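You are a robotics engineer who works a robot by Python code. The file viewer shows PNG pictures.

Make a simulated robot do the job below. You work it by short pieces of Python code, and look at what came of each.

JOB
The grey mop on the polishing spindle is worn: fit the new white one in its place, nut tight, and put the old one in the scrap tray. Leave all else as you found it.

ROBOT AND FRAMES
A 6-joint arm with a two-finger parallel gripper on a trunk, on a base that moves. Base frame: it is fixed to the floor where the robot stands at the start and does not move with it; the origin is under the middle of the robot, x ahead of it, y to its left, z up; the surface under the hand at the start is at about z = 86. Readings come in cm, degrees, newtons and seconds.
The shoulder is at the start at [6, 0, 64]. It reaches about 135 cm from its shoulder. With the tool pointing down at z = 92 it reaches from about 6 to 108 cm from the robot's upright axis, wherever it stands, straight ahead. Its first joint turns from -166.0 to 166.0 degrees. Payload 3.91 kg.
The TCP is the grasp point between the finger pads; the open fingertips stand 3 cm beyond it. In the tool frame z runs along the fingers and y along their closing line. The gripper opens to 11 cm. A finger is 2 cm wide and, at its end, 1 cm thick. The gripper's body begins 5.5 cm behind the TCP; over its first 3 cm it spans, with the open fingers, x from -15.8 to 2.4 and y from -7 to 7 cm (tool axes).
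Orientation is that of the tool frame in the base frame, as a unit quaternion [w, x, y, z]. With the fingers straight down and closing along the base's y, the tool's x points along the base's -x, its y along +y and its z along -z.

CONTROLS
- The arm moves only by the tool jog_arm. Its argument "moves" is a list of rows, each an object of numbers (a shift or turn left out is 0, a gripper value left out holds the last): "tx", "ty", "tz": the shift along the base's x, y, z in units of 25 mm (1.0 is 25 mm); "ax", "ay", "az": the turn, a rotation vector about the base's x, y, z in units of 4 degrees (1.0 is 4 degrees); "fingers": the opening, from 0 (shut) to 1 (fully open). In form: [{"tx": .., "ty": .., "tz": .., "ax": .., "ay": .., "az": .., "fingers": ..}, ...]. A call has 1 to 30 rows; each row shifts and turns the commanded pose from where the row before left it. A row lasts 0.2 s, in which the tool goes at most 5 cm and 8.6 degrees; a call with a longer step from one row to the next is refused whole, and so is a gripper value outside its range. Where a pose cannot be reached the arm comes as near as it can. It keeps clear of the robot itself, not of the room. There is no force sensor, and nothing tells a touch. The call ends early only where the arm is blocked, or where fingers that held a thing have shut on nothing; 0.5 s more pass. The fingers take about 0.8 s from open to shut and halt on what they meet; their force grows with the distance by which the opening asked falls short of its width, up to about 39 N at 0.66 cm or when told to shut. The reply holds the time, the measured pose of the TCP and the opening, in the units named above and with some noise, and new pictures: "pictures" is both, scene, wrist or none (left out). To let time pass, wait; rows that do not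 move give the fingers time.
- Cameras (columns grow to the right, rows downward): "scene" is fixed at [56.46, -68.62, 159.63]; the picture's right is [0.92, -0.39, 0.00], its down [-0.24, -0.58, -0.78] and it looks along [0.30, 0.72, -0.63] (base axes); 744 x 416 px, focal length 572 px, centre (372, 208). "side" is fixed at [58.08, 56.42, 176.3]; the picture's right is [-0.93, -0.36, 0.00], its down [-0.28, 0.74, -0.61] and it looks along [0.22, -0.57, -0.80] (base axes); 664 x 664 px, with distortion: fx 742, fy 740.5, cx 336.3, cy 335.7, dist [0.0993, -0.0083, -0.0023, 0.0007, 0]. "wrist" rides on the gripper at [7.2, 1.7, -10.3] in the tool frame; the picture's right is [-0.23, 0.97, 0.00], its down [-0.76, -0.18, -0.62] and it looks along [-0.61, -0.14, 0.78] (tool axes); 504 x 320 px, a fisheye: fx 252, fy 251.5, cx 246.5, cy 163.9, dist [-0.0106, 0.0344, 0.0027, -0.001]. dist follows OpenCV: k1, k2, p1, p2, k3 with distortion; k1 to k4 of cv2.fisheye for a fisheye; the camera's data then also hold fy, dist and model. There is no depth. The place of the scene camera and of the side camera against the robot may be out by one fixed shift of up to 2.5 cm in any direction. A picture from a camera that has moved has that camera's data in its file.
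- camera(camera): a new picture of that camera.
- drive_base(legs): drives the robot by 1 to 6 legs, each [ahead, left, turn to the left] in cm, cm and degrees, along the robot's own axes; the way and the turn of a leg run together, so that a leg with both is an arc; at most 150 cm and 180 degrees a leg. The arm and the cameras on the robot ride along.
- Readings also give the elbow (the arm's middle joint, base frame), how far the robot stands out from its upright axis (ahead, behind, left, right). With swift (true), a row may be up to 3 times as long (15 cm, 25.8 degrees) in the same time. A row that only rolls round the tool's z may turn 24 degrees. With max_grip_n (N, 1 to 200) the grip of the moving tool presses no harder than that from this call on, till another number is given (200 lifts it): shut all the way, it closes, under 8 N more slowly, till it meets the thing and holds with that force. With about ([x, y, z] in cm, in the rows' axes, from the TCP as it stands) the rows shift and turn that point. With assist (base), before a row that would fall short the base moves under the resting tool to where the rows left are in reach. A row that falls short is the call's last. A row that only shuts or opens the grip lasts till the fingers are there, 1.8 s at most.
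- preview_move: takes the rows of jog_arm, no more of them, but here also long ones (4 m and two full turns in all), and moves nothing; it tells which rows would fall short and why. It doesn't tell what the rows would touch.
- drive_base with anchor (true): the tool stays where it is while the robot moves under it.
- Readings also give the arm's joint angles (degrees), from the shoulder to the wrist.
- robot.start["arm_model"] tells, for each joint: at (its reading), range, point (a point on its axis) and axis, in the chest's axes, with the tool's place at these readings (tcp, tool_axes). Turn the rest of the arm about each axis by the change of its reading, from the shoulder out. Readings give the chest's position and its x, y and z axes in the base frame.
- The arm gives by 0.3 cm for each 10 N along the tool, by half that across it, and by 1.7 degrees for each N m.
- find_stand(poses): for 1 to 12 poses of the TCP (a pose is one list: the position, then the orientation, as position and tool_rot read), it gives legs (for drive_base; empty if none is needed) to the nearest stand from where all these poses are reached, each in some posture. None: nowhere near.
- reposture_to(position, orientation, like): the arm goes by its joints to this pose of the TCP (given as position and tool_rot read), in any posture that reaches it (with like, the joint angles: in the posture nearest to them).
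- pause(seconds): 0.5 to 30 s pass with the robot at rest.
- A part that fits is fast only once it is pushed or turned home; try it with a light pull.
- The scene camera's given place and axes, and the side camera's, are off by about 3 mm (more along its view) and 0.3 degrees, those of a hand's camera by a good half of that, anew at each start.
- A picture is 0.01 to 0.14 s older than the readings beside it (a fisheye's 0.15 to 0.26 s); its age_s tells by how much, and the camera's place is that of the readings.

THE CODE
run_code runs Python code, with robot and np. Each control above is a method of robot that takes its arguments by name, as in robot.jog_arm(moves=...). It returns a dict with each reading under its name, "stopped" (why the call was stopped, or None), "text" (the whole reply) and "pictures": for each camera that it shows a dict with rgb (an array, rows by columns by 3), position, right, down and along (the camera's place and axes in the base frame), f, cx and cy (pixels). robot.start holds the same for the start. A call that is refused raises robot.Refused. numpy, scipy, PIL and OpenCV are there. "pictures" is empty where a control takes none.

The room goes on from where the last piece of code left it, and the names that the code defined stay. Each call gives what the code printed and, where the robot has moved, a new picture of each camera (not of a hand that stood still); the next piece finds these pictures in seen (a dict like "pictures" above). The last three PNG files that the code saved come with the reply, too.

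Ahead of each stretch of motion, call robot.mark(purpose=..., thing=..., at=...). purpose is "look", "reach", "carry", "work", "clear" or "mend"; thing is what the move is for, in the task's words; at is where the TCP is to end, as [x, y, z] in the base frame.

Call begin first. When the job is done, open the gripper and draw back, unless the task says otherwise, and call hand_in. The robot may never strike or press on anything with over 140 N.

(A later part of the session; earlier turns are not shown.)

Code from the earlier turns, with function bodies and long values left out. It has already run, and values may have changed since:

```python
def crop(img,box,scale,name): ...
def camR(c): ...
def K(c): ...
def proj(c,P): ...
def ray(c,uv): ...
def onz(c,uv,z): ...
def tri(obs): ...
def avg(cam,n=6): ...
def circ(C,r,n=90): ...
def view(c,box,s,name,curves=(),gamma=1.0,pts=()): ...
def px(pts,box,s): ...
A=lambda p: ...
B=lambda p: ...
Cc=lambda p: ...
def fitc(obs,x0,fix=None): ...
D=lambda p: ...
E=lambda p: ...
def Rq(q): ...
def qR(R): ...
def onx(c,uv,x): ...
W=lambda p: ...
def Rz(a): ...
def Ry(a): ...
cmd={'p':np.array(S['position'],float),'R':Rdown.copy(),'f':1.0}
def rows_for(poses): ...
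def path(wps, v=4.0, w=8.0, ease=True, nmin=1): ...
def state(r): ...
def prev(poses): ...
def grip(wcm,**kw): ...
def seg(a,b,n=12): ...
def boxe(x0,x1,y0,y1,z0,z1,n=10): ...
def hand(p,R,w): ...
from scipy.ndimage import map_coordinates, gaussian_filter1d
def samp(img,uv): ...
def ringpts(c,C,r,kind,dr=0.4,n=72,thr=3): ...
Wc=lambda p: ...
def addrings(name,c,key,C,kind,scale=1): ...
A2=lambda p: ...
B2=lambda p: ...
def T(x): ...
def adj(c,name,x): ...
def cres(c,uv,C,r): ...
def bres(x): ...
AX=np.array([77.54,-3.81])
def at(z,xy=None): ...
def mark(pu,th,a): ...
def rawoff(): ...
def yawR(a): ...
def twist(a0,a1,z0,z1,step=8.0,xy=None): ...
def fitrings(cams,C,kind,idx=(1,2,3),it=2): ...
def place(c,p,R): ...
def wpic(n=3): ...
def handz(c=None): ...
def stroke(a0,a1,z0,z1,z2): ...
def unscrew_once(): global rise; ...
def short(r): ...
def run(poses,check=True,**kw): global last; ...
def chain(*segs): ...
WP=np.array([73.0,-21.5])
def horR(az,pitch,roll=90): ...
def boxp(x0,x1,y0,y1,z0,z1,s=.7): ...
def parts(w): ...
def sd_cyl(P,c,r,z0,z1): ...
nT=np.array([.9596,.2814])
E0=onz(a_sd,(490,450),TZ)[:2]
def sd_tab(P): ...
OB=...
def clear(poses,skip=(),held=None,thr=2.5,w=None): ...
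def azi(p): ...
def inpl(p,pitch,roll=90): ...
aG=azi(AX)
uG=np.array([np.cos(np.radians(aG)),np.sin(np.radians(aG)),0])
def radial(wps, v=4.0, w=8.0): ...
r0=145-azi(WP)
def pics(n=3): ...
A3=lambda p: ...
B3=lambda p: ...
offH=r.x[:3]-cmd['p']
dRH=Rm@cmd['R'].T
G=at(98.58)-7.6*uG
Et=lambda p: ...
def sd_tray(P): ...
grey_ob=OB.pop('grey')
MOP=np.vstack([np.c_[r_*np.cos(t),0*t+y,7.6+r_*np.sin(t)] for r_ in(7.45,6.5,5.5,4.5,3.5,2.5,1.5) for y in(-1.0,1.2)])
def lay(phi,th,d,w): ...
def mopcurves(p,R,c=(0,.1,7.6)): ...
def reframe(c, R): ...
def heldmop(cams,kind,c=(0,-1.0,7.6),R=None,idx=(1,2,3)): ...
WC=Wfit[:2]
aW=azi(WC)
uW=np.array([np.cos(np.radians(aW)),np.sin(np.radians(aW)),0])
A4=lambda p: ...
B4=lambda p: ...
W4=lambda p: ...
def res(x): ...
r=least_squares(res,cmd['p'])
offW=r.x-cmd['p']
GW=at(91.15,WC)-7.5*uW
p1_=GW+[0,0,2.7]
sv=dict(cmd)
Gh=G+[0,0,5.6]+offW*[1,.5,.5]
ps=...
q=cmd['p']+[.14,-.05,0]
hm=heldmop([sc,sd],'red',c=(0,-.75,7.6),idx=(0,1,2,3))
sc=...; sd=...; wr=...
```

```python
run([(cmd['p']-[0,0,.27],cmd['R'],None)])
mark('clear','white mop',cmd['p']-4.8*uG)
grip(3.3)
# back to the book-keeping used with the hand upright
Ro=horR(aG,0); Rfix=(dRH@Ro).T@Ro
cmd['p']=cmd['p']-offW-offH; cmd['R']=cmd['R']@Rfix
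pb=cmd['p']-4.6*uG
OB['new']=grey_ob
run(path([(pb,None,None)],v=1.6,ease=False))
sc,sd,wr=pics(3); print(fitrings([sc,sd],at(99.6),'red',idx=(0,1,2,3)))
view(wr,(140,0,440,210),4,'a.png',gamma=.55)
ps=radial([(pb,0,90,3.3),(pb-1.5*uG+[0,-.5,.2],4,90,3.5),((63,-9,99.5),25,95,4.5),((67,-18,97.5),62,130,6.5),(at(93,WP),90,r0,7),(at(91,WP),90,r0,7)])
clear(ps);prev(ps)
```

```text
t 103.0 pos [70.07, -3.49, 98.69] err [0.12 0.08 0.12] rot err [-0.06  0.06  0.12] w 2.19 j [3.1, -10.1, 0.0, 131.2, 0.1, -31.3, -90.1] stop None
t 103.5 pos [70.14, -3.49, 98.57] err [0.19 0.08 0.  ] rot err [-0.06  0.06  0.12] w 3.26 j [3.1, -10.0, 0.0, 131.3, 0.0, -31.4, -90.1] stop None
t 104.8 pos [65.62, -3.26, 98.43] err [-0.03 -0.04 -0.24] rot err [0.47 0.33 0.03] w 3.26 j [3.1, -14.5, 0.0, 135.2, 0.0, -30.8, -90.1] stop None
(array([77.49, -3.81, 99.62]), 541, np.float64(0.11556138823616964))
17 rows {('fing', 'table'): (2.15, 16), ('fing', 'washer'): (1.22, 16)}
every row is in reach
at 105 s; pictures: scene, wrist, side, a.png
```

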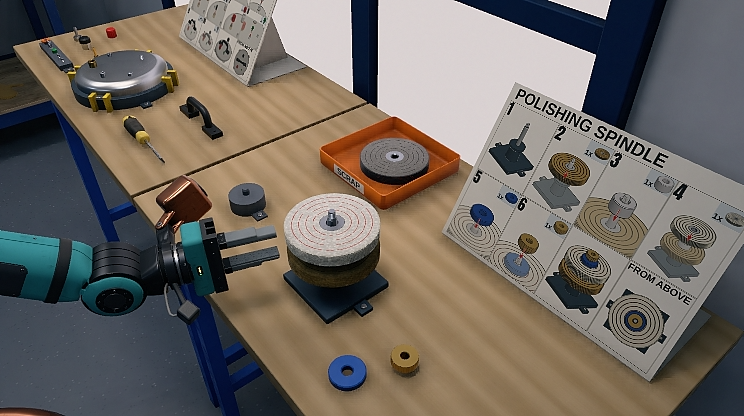

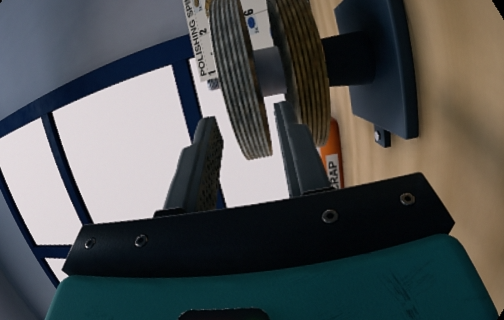

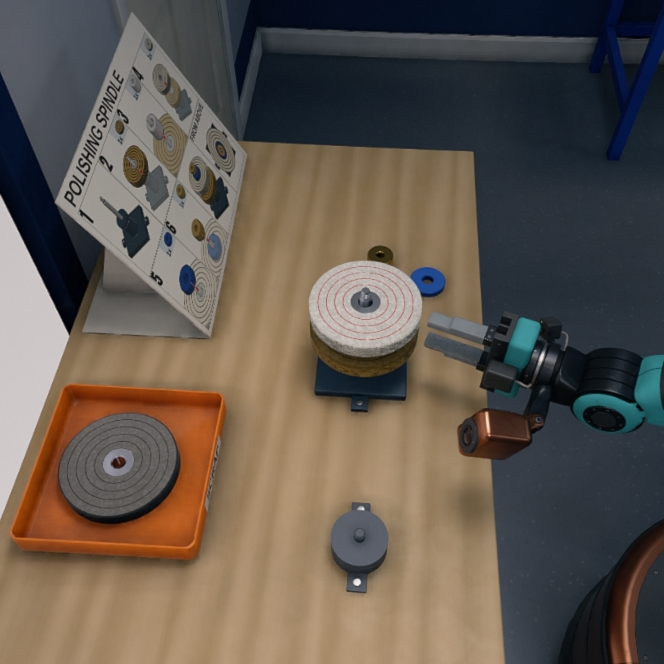

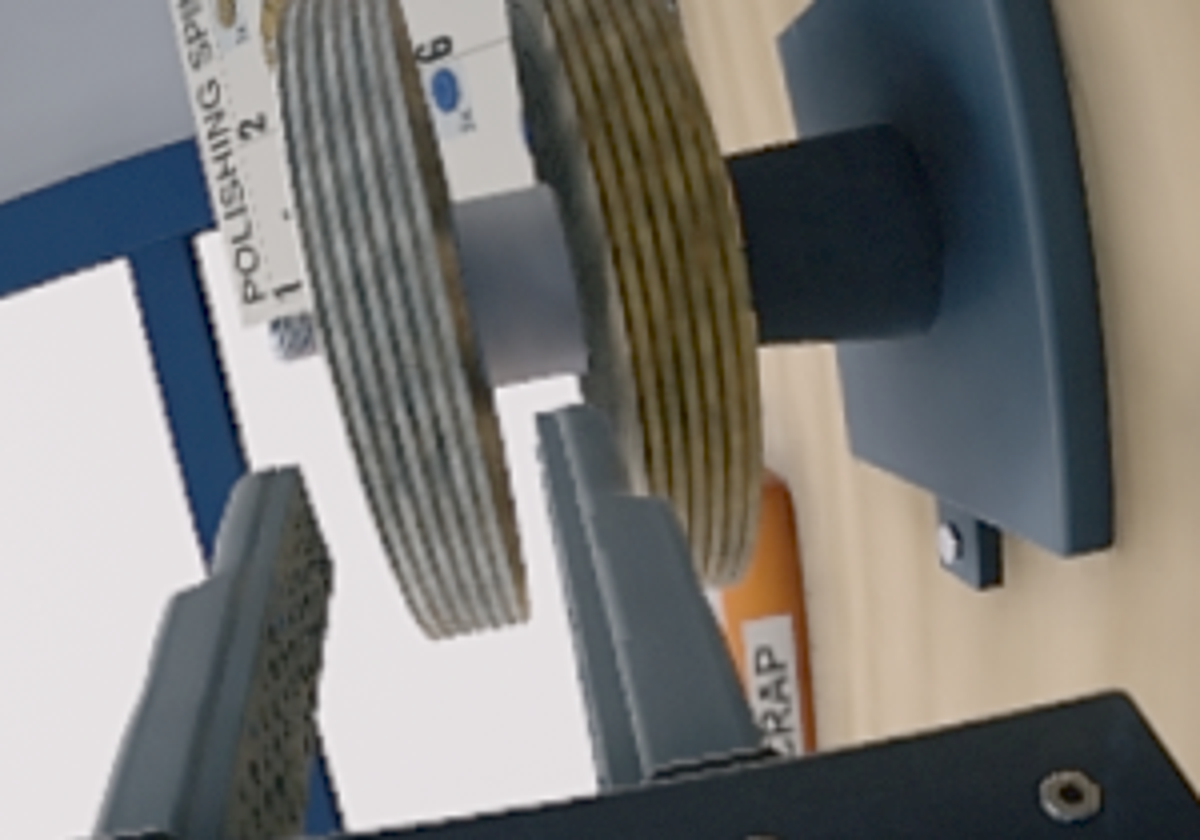

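```python
mark('reach','blue washer',at(89.1,WP))
run(ps+[(at(90.5,WP),ps[-1][1],None)])
sc,sd,wr=pics(3)
view(wr,(130,30,370,230),5,'c.png',[circ(at(86.95,WP),2.8),circ(at(86.95,WP),.95)],gamma=.55)
u=proj(sc,at(87,WP))[0].astype(int)
view(sc,(u[0]-40,u[1]-45,u[0]+40,u[1]+35),12,'a.png',hand(cmd['p'],cmd['R'],7)[:2]+[circ(at(86.85,WP),2.8)],gamma=.55)
```

```text
t 109.3 pos [72.87, -21.62, 90.37] err [-0.13 -0.12 -0.13] rot err [-0.33  0.1  -0.53] w 7.09 j [17.8, 11.0, 0.0, 94.4, -0.3, 74.4, -162.2] stop None
at 109 s; pictures: scene, wrist, side, c.png, a.png
```

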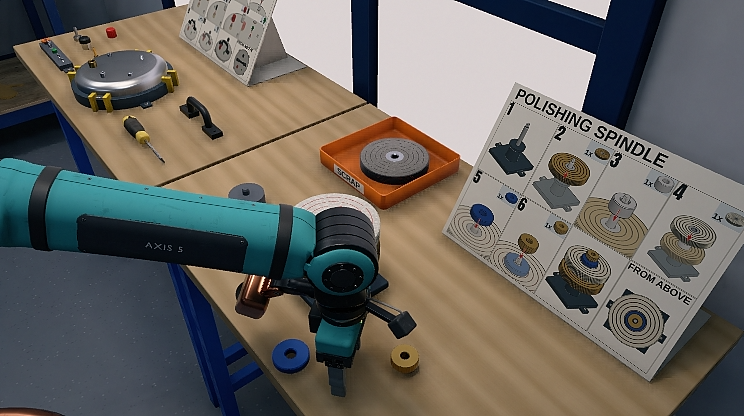

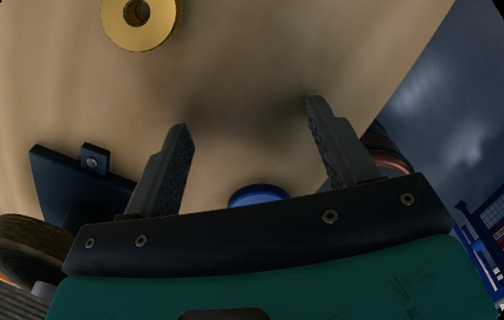

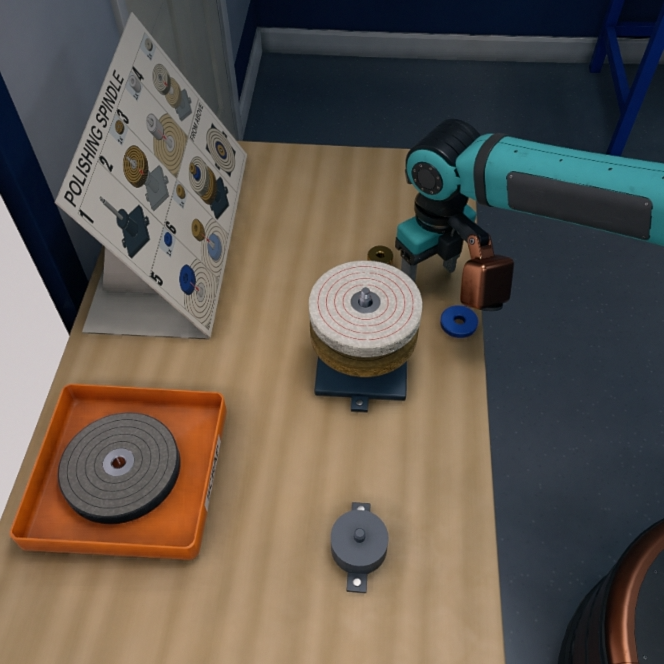

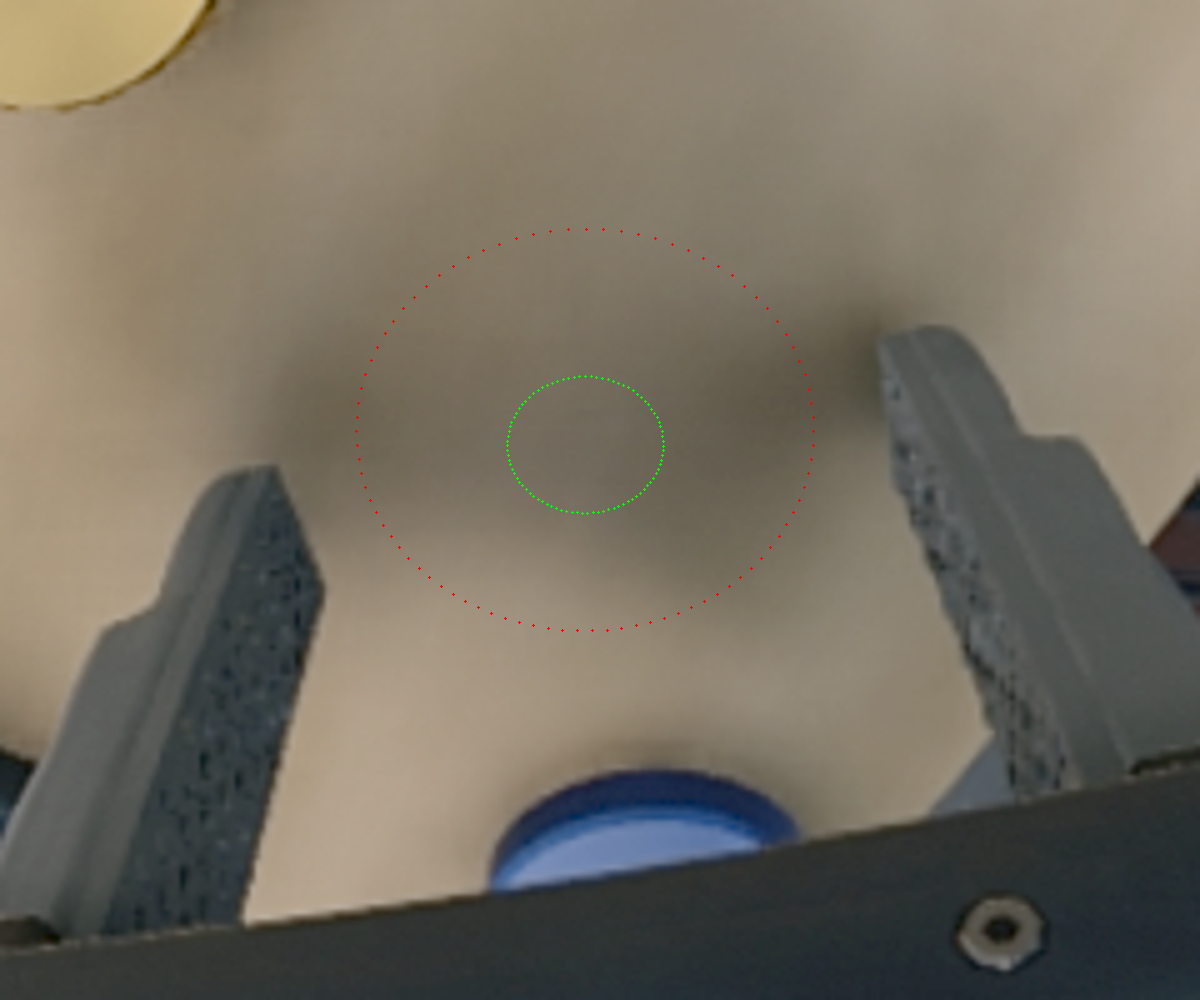

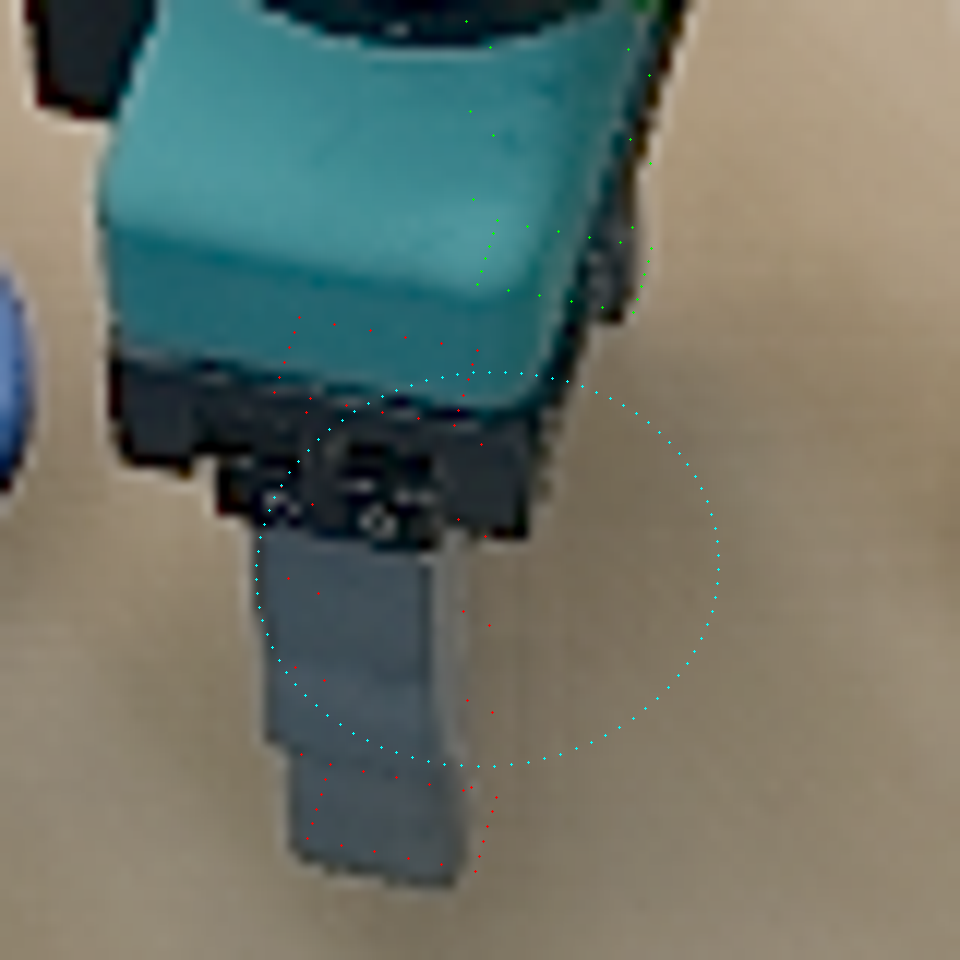

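```python
print(last['text'])
sc,sd,wr=pics(5)
def edgepts(c,C,r,score,dr=.5,n=48,rng=None):
    img=score(c['rgbf']); rs=np.linspace(r-dr,r+dr,51); ts=np.linspace(0,2*np.pi,n,endpoint=False)
    D=np.c_[np.cos(ts),np.sin(ts),0*ts]
    away=(np.array(C)-c['position'])[:2]; away/=np.linalg.norm(away); D=D[D[:,:2]@away>-0.05]
    UV=proj(c,(np.array(C)+rs[None,:,None]*D[:,None,:]).reshape(-1,3)).reshape(len(D),51,2); V=samp(img,UV)
    g=-np.gradient(gaussian_filter1d(V,2,axis=1),axis=1); return np.array([uv[np.argmax(x)] for uv,x in zip(UV,g)])
P,e=tri([(sc,(290.3,354.3)),(sd,(459.3,319.7))]);print(P,e)
blue=lambda f:f[...,2]-f[...,0]
for k in range(2):
    fc=fitc([(c,edgepts(c,P,2.8,blue)) for c in(sc,sd)],np.r_[P,2.8]);P=fc[0][:3];print(fc)
print('edge distance',(P[:2]-E0)@nT)
print('nut',tri([(sc,(404.5,355.3)),(sd,(379.7,254.3))]),'mop',fitrings([sd],at(99.6),'red',idx=(0,1,2,3)))
u=proj(sc,P)[0].astype(int);view(sc,(u[0]-35,u[1]-35,u[0]+35,u[1]+35),12,'a.png',[circ(P,2.8),circ(P,.95)],gamma=.6)
u=proj(sd,P)[0].astype(int);view(sd,(u[0]-35,u[1]-35,u[0]+35,u[1]+35),12,'b.png',[circ(P,2.8),circ(P,.95)],gamma=.6)
```

```text
clock: 109.3
position: [72.87, -21.62, 90.37]
tool_rot: [0.003, 0.952, -0.305, 0.0]
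width: 7.09
joint angles: [17.8, 11.0, 0.0, 94.4, -0.3, 74.4, -162.2]
elbow: [21.17, -4.81, 121.25]
joints allow a turn about the tool's z of: [330.0, -10.0]
robot x, y, heading: [-0.14, -0.1, 0.1]
stands out: [80.2, 30.5, 30.5, 30.5]
chest position: [6.34, -0.03, 64.01]
chest axes: [[1.0, 0.0, -0.0038], [0.0, 1.0, 0.0009], [0.0038, -0.0009, 1.0]]
[ 66.14 -15.66  86.72] [array([-0.01,  0.  ]), array([-0.01, -0.  ])]
(array([ 66.17, -15.62,  86.86,   2.77]), 0.024)
(array([ 66.16, -15.62,  86.87,   2.77]), 0.024)
edge distance 3.6420321467899277
nut (array([ 81.4 , -23.19,  87.96]), [array([ 0.18, -0.09]), array([0.16, 0.09])]) mop (array([77.49, -3.81, 99.61]), 285, np.float64(0.1179450392296728))
at 109 s; pictures: a.png, b.png
```

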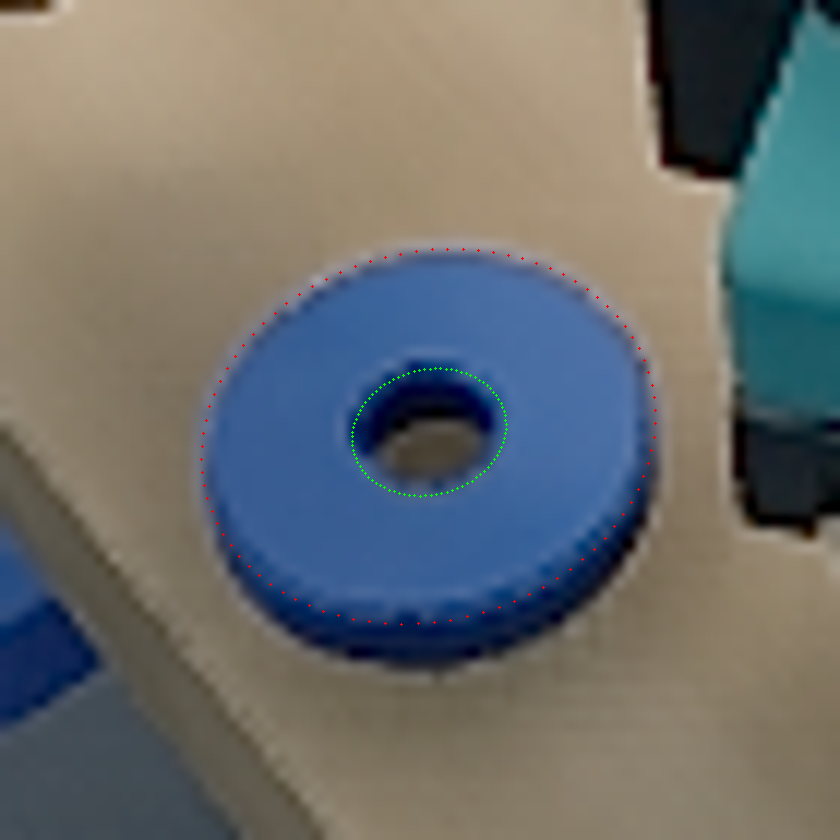

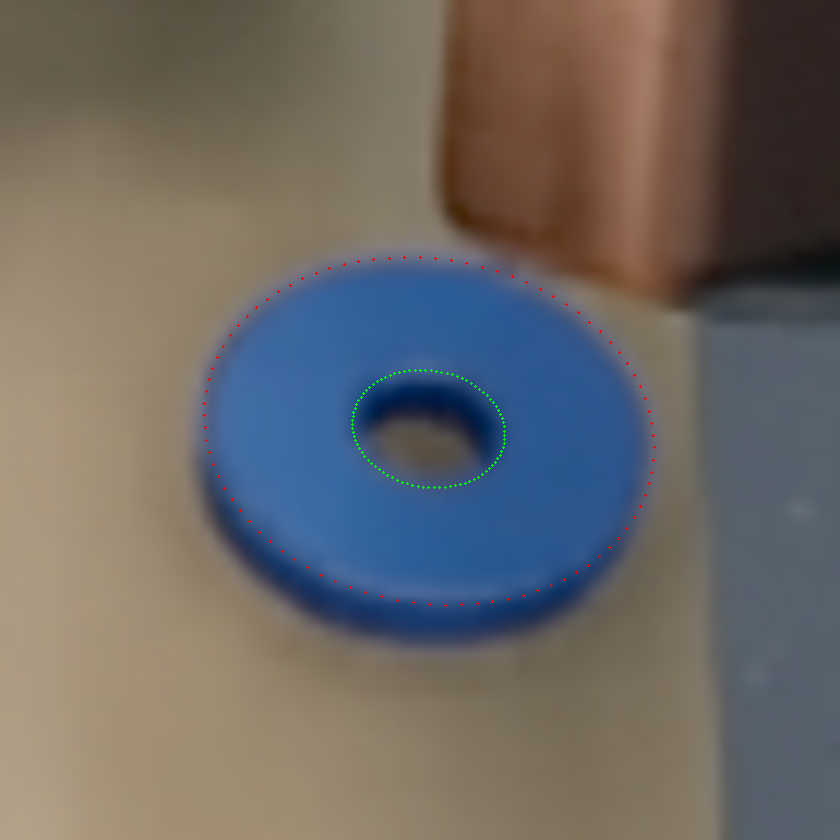

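```python
WP2=P[:2]+[.1,.17]; OB['washer']=lambda Q:sd_cyl(Q,WP2,2.8,86,87)
ps=path([((71.5,-20.2,92.2),None,7.6),(at(92.4,WP2+[.7,-.6]),None,8),(at(90.7,WP2),None,8)],v=2.2); clear(ps)
mark('mend','blue washer',at(89.1,WP2))
run(ps+[(ps[-1][0],ps[-1][1],None)])
sc,sd,wr=pics(3)
view(wr,(130,30,370,230),5,'c.png',[circ(at(86.95,WP2),2.8),circ(at(86.95,WP2),.95)],gamma=.55)
```

```text
6 rows {('fing', 'table'): (1.85, 5), ('fing', 'washer'): (1.39, 5)}
t 111.1 pos [65.97, -15.42, 90.57] err [-0.29  0.03 -0.13] rot err [-0.29  0.21 -0.64] w 8.08 j [14.3, 3.2, 0.0, 103.8, -0.4, 72.8, -158.7] stop None
at 111 s; pictures: scene, wrist, side, c.png
```

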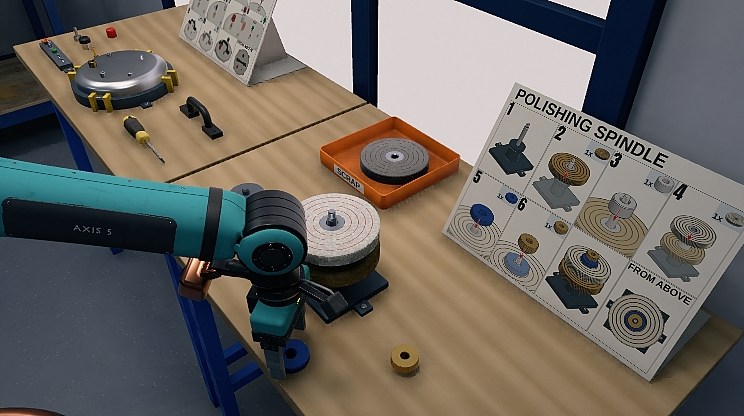

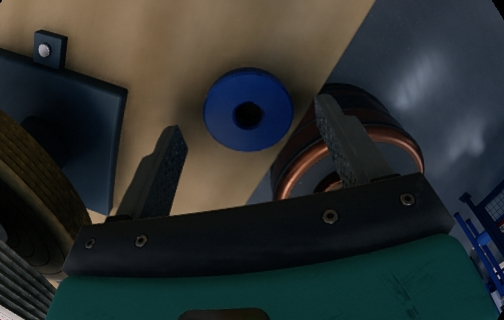

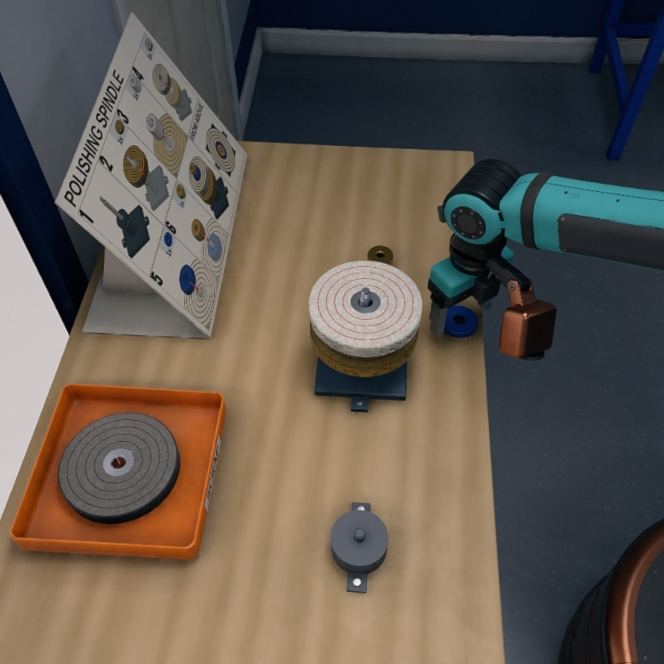

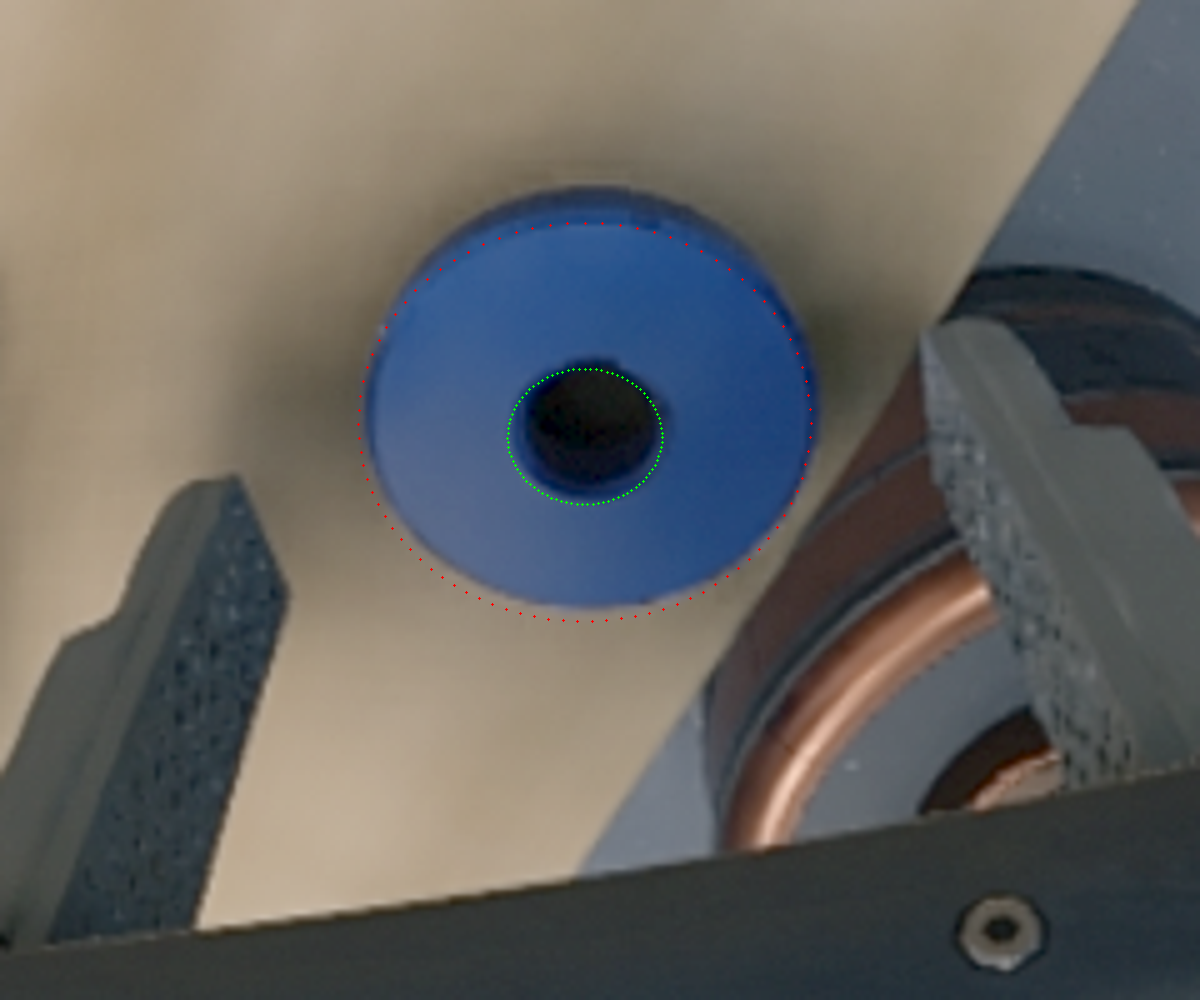

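```python
WP2=WP2+[.05,-.17]
mark('reach','blue washer',at(89.15,WP2))
run(path([(at(89.15,WP2),None,7)],v=.8))
grip(0)
wr=wpic(); view(wr,(130,50,370,250),5,'a.png',[circ(at(87.0,WP2),2.8),circ(at(87.0,WP2),.95)],gamma=.55)
assert 5.3<last['width']<5.7
mark('carry','blue washer',at(102.8))
ps=path([(at(96,WP2),None,None),((67.5,-14,104),None,None),((73,-8.5,107.6),None,None),(at(107),None,None),(at(105.9),None,None)],v=3)
clear(ps,skip=('washer',),held=np.vstack([circ((0,0,3.2),r_) for r_ in(2.8,2,1.2)]),w=5.5)
run(ps+[(ps[-1][0],ps[-1][1],None)])
sc,sd,wr=pics(3); print(fitrings([wr],at(99.6),'red',it=4))
view(wr,(130,50,370,250),5,'c.png',[circ(at(103.75),2.8),circ(at(103.75),.95),circ(at(102),.5,20)],gamma=.55)
```

```text
t 112.0 pos [66.06, -15.65, 89.02] err [-0.25 -0.03 -0.13] rot err [-0.29  0.21 -0.64] w 6.99 j [14.5, 3.7, 0.0, 104.9, -0.3, 71.4, -158.9] stop None
t 113.1 pos [66.12, -15.55, 88.9] err [-0.19  0.07 -0.25] rot err [-0.18  0.18 -0.53] w 5.5 j [14.5, 3.7, 0.0, 104.9, -0.2, 71.4, -158.9] stop None
12 rows {('fing', 'table'): (1.74, 0), ('held', 'table'): (1.54, 0), ('held', 'pin'): (0.92, 11), ('fing', 'pin'): (2.34, 11)}
t 116.3 pos [77.19, -3.68, 105.67] err [-0.35  0.13 -0.23] rot err [-0.18  0.18 -0.53] w 5.5 j [2.9, 11.4, 0.0, 77.9, -0.2, 90.7, -147.4] stop None
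(array([77.78, -3.92, 99.97]), 137, np.float64(0.004774835431490791))
at 116 s; pictures: scene, wrist, side, a.png, c.png
```

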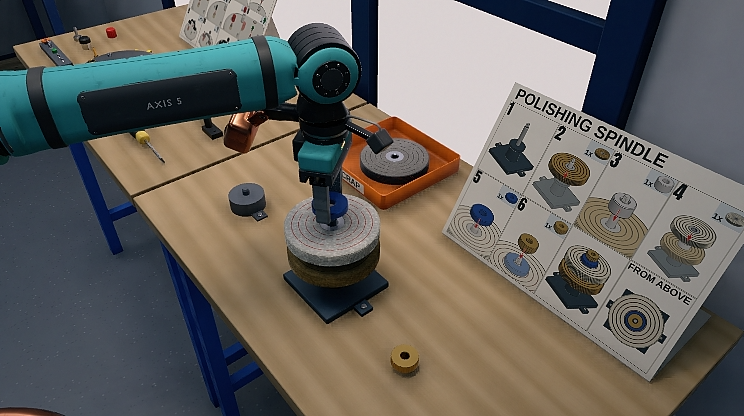

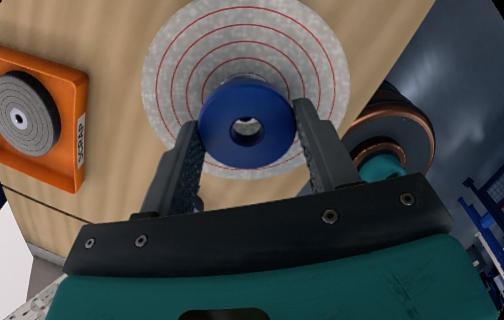

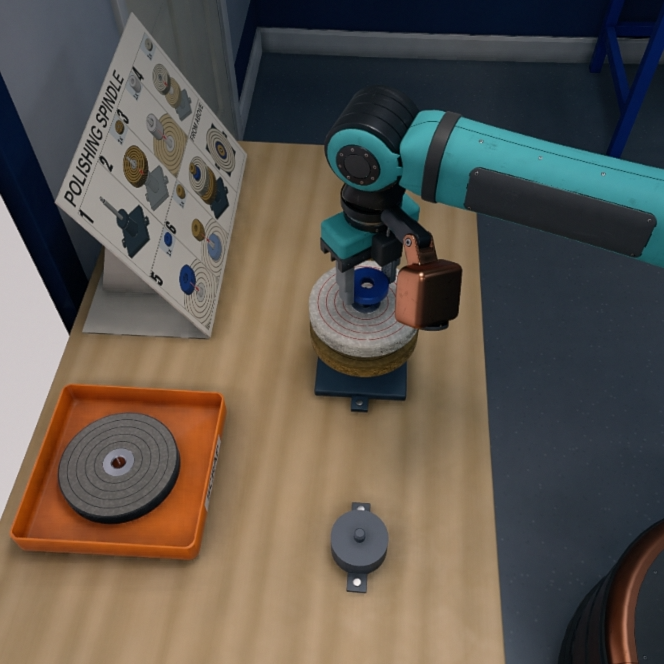

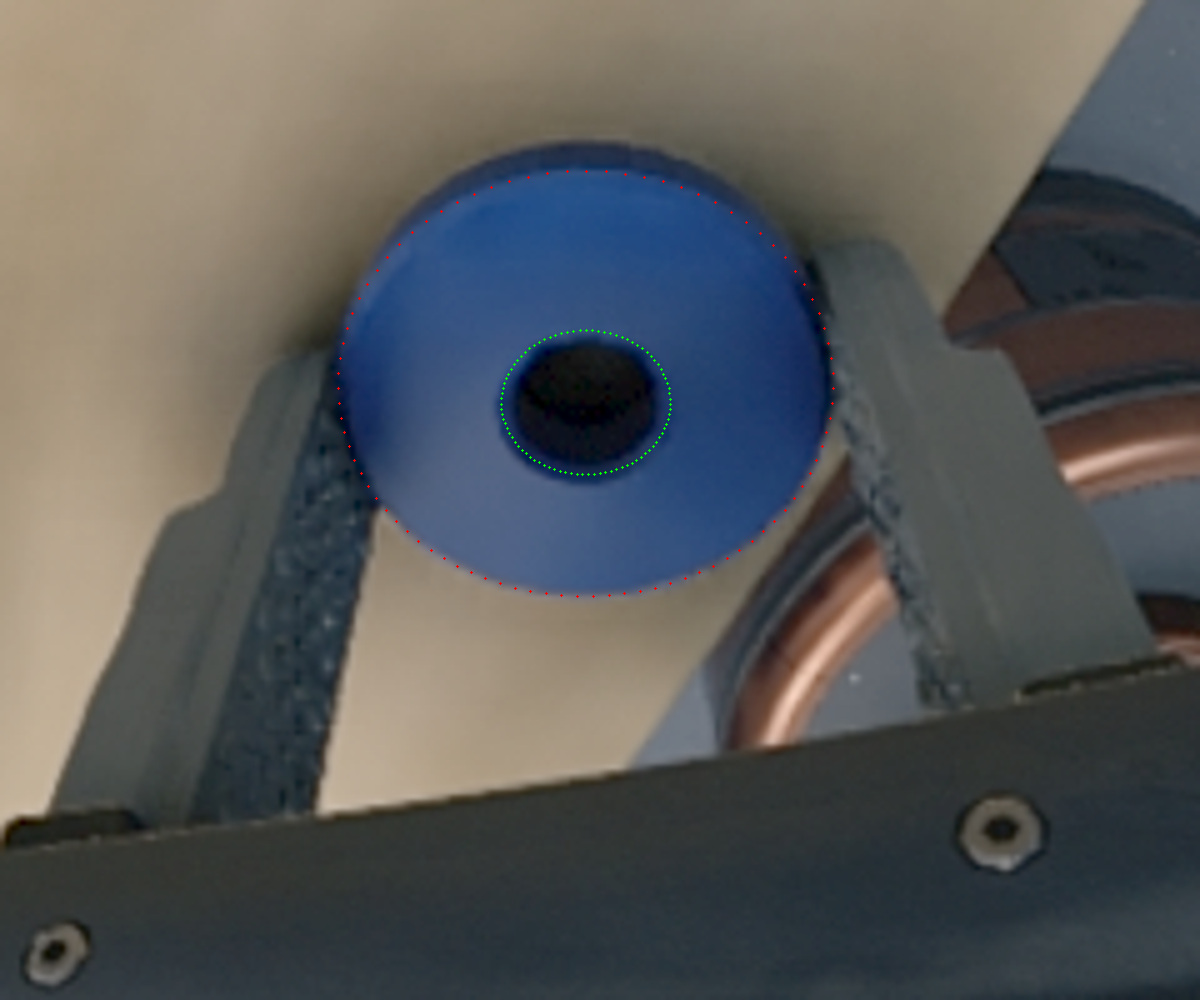

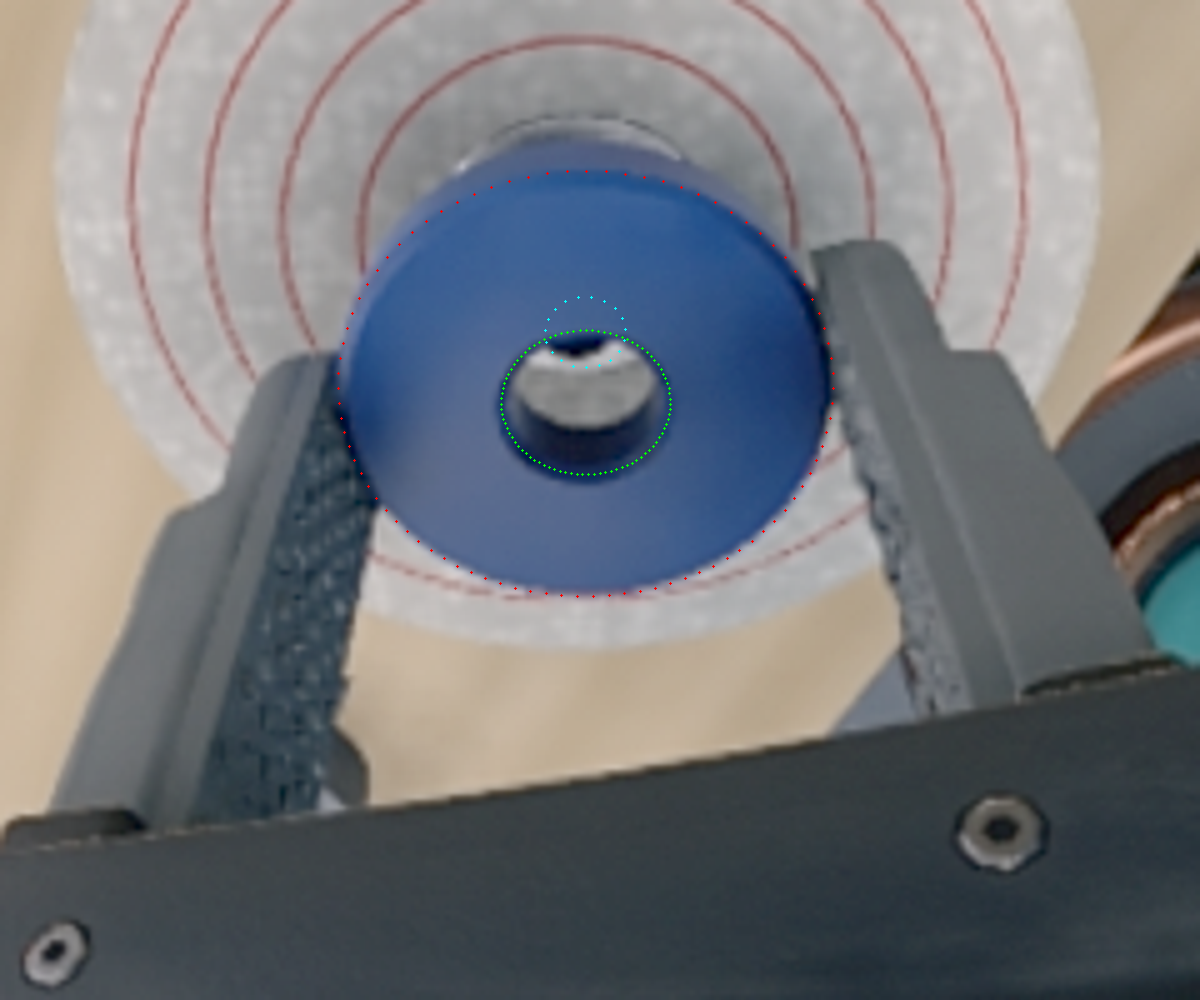

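```python
cmd['p']=cmd['p']-[.24,-.09,.24]
run(path([(at(105.3),None,None),(at(102.75),None,None)],v=.55))
sc,sd,wr=pics(3); print(fitrings([wr],at(99.6),'red',it=4))
view(wr,(130,50,370,250),5,'c.png',[circ(at(100.6),2.8),circ(at(102),.5,20)],gamma=.55)
view(sc,(295,170,370,250),12,'a.png',[circ(at(100.62),2.8),circ(at(99.62),2.8)],gamma=.55)
```

```text
t 118.2 pos [77.45, -3.8, 102.97] err [-0.09  0.01  0.22] rot err [-0.22  0.43 -0.53] w 5.5 j [3.1, 11.6, 0.0, 80.5, -0.1, 88.0, -147.6] stop None
(array([77.49, -3.83, 99.47]), 175, np.float64(0.0037487584481146466))
at 118 s; pictures: scene, wrist, side, c.png, a.png
```

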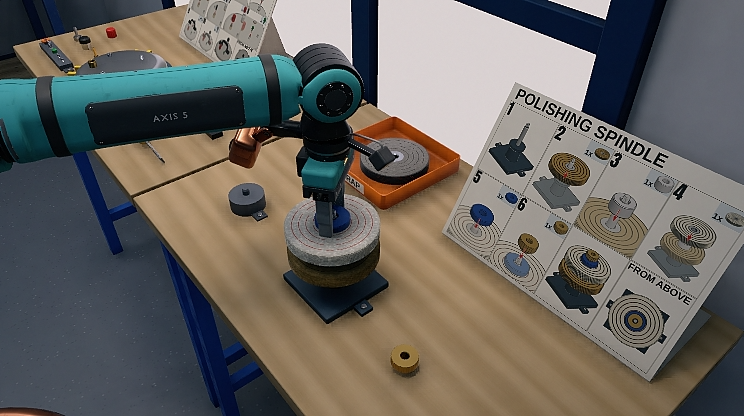

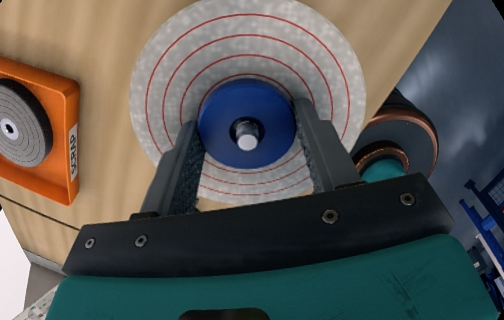

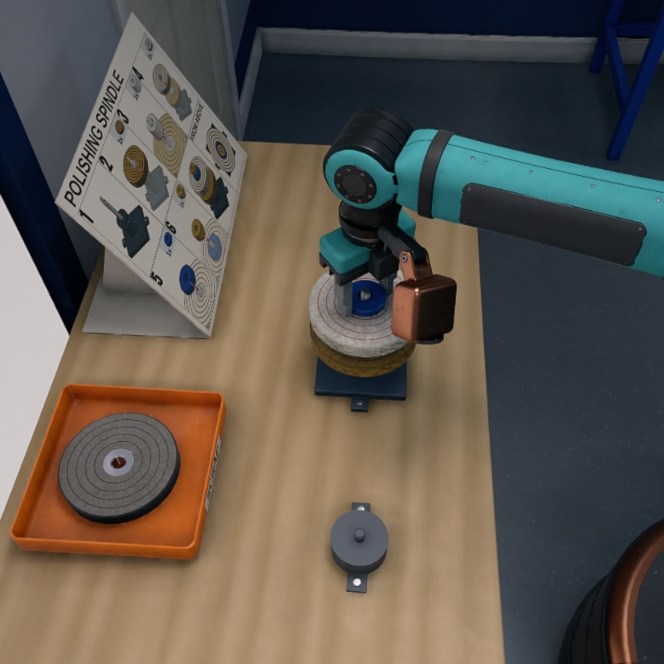

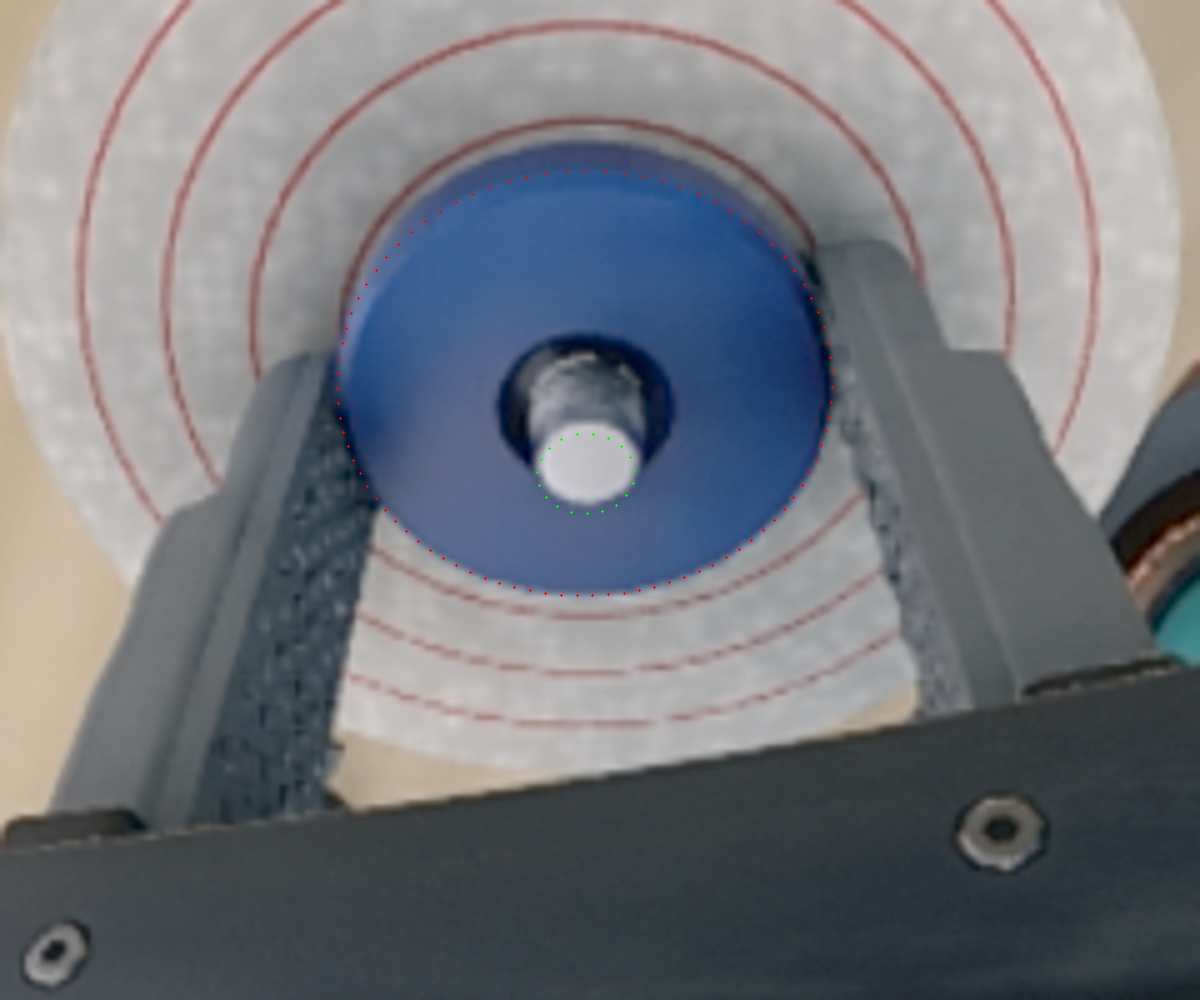

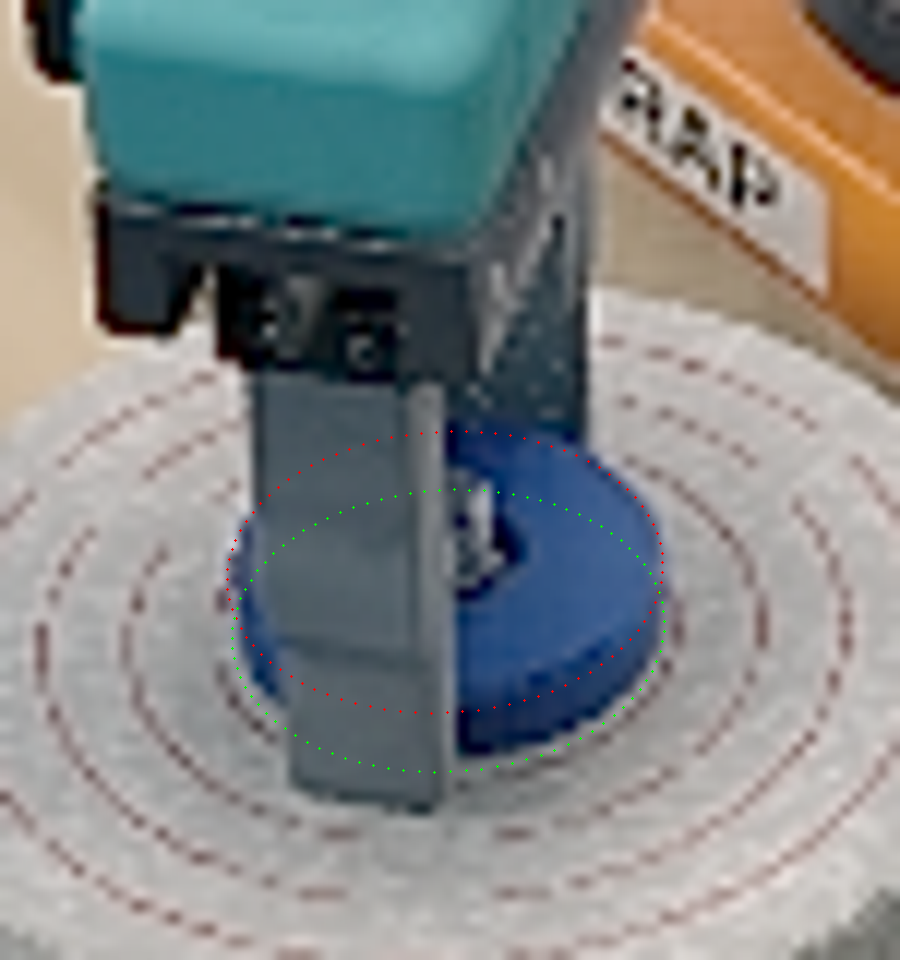

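```python
run([(at(102.55),cmd['R'],None)])
cmd['p']=cmd['p']+[0,0,.12]
mark('clear','blue washer',at(106.5))
grip(6.6)
NP2=np.array([81.42,-23.03])
mark('reach','nut',at(89.2,NP2))
OB['washer']=lambda Q:sd_cyl(Q,AX,2.8,99.6,100.65)
ps=path([(at(106),None,None),((78.6,-9,107.3),None,None),((81,-20.5,102.5),yawR(151),None),(at(96,NP2),None,None),(at(92,NP2),None,None)],v=3.2);clear(ps)
run(ps+[(ps[-1][0],ps[-1][1],None)])
sc,sd,wr=pics(3)
view(wr,(130,20,370,220),5,'c.png',[circ(at(88.1,NP2),2.05),circ(at(88.1,NP2),.72)],gamma=.55)
view(sd,(330,265,400,335),12,'b.png',[circ(at(100.65),2.85),circ(at(102.1),.6,20)],gamma=.55)
```

```text
t 118.4 pos [77.45, -3.8, 102.95] err [-0.09  0.01  0.4 ] rot err [-0.22  0.43 -0.53] w 5.5 j [3.1, 11.6, 0.0, 80.6, -0.1, 88.0, -147.6] stop None
t 119.0 pos [77.6, -3.8, 102.87] err [0.06 0.01 0.2 ] rot err [-0.12  0.4  -0.38] w 6.59 j [3.1, 11.7, 0.0, 80.6, 0.0, 87.9, -147.7] stop None
12 rows {('fing', 'washer'): (0.73, 0), ('fing', 'new'): (1.55, 0), ('fing', 'nut'): (1.29, 11)}
t 122.0 pos [81.46, -23.06, 92.0] err [ 0.04 -0.03  0.  ] rot err [-0.39  0.34 -0.18] w 6.59 j [17.0, 19.0, 0.0, 81.7, -0.3, 79.1, -167.6] stop None
at 122 s; pictures: scene, wrist, side, c.png, b.png
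```

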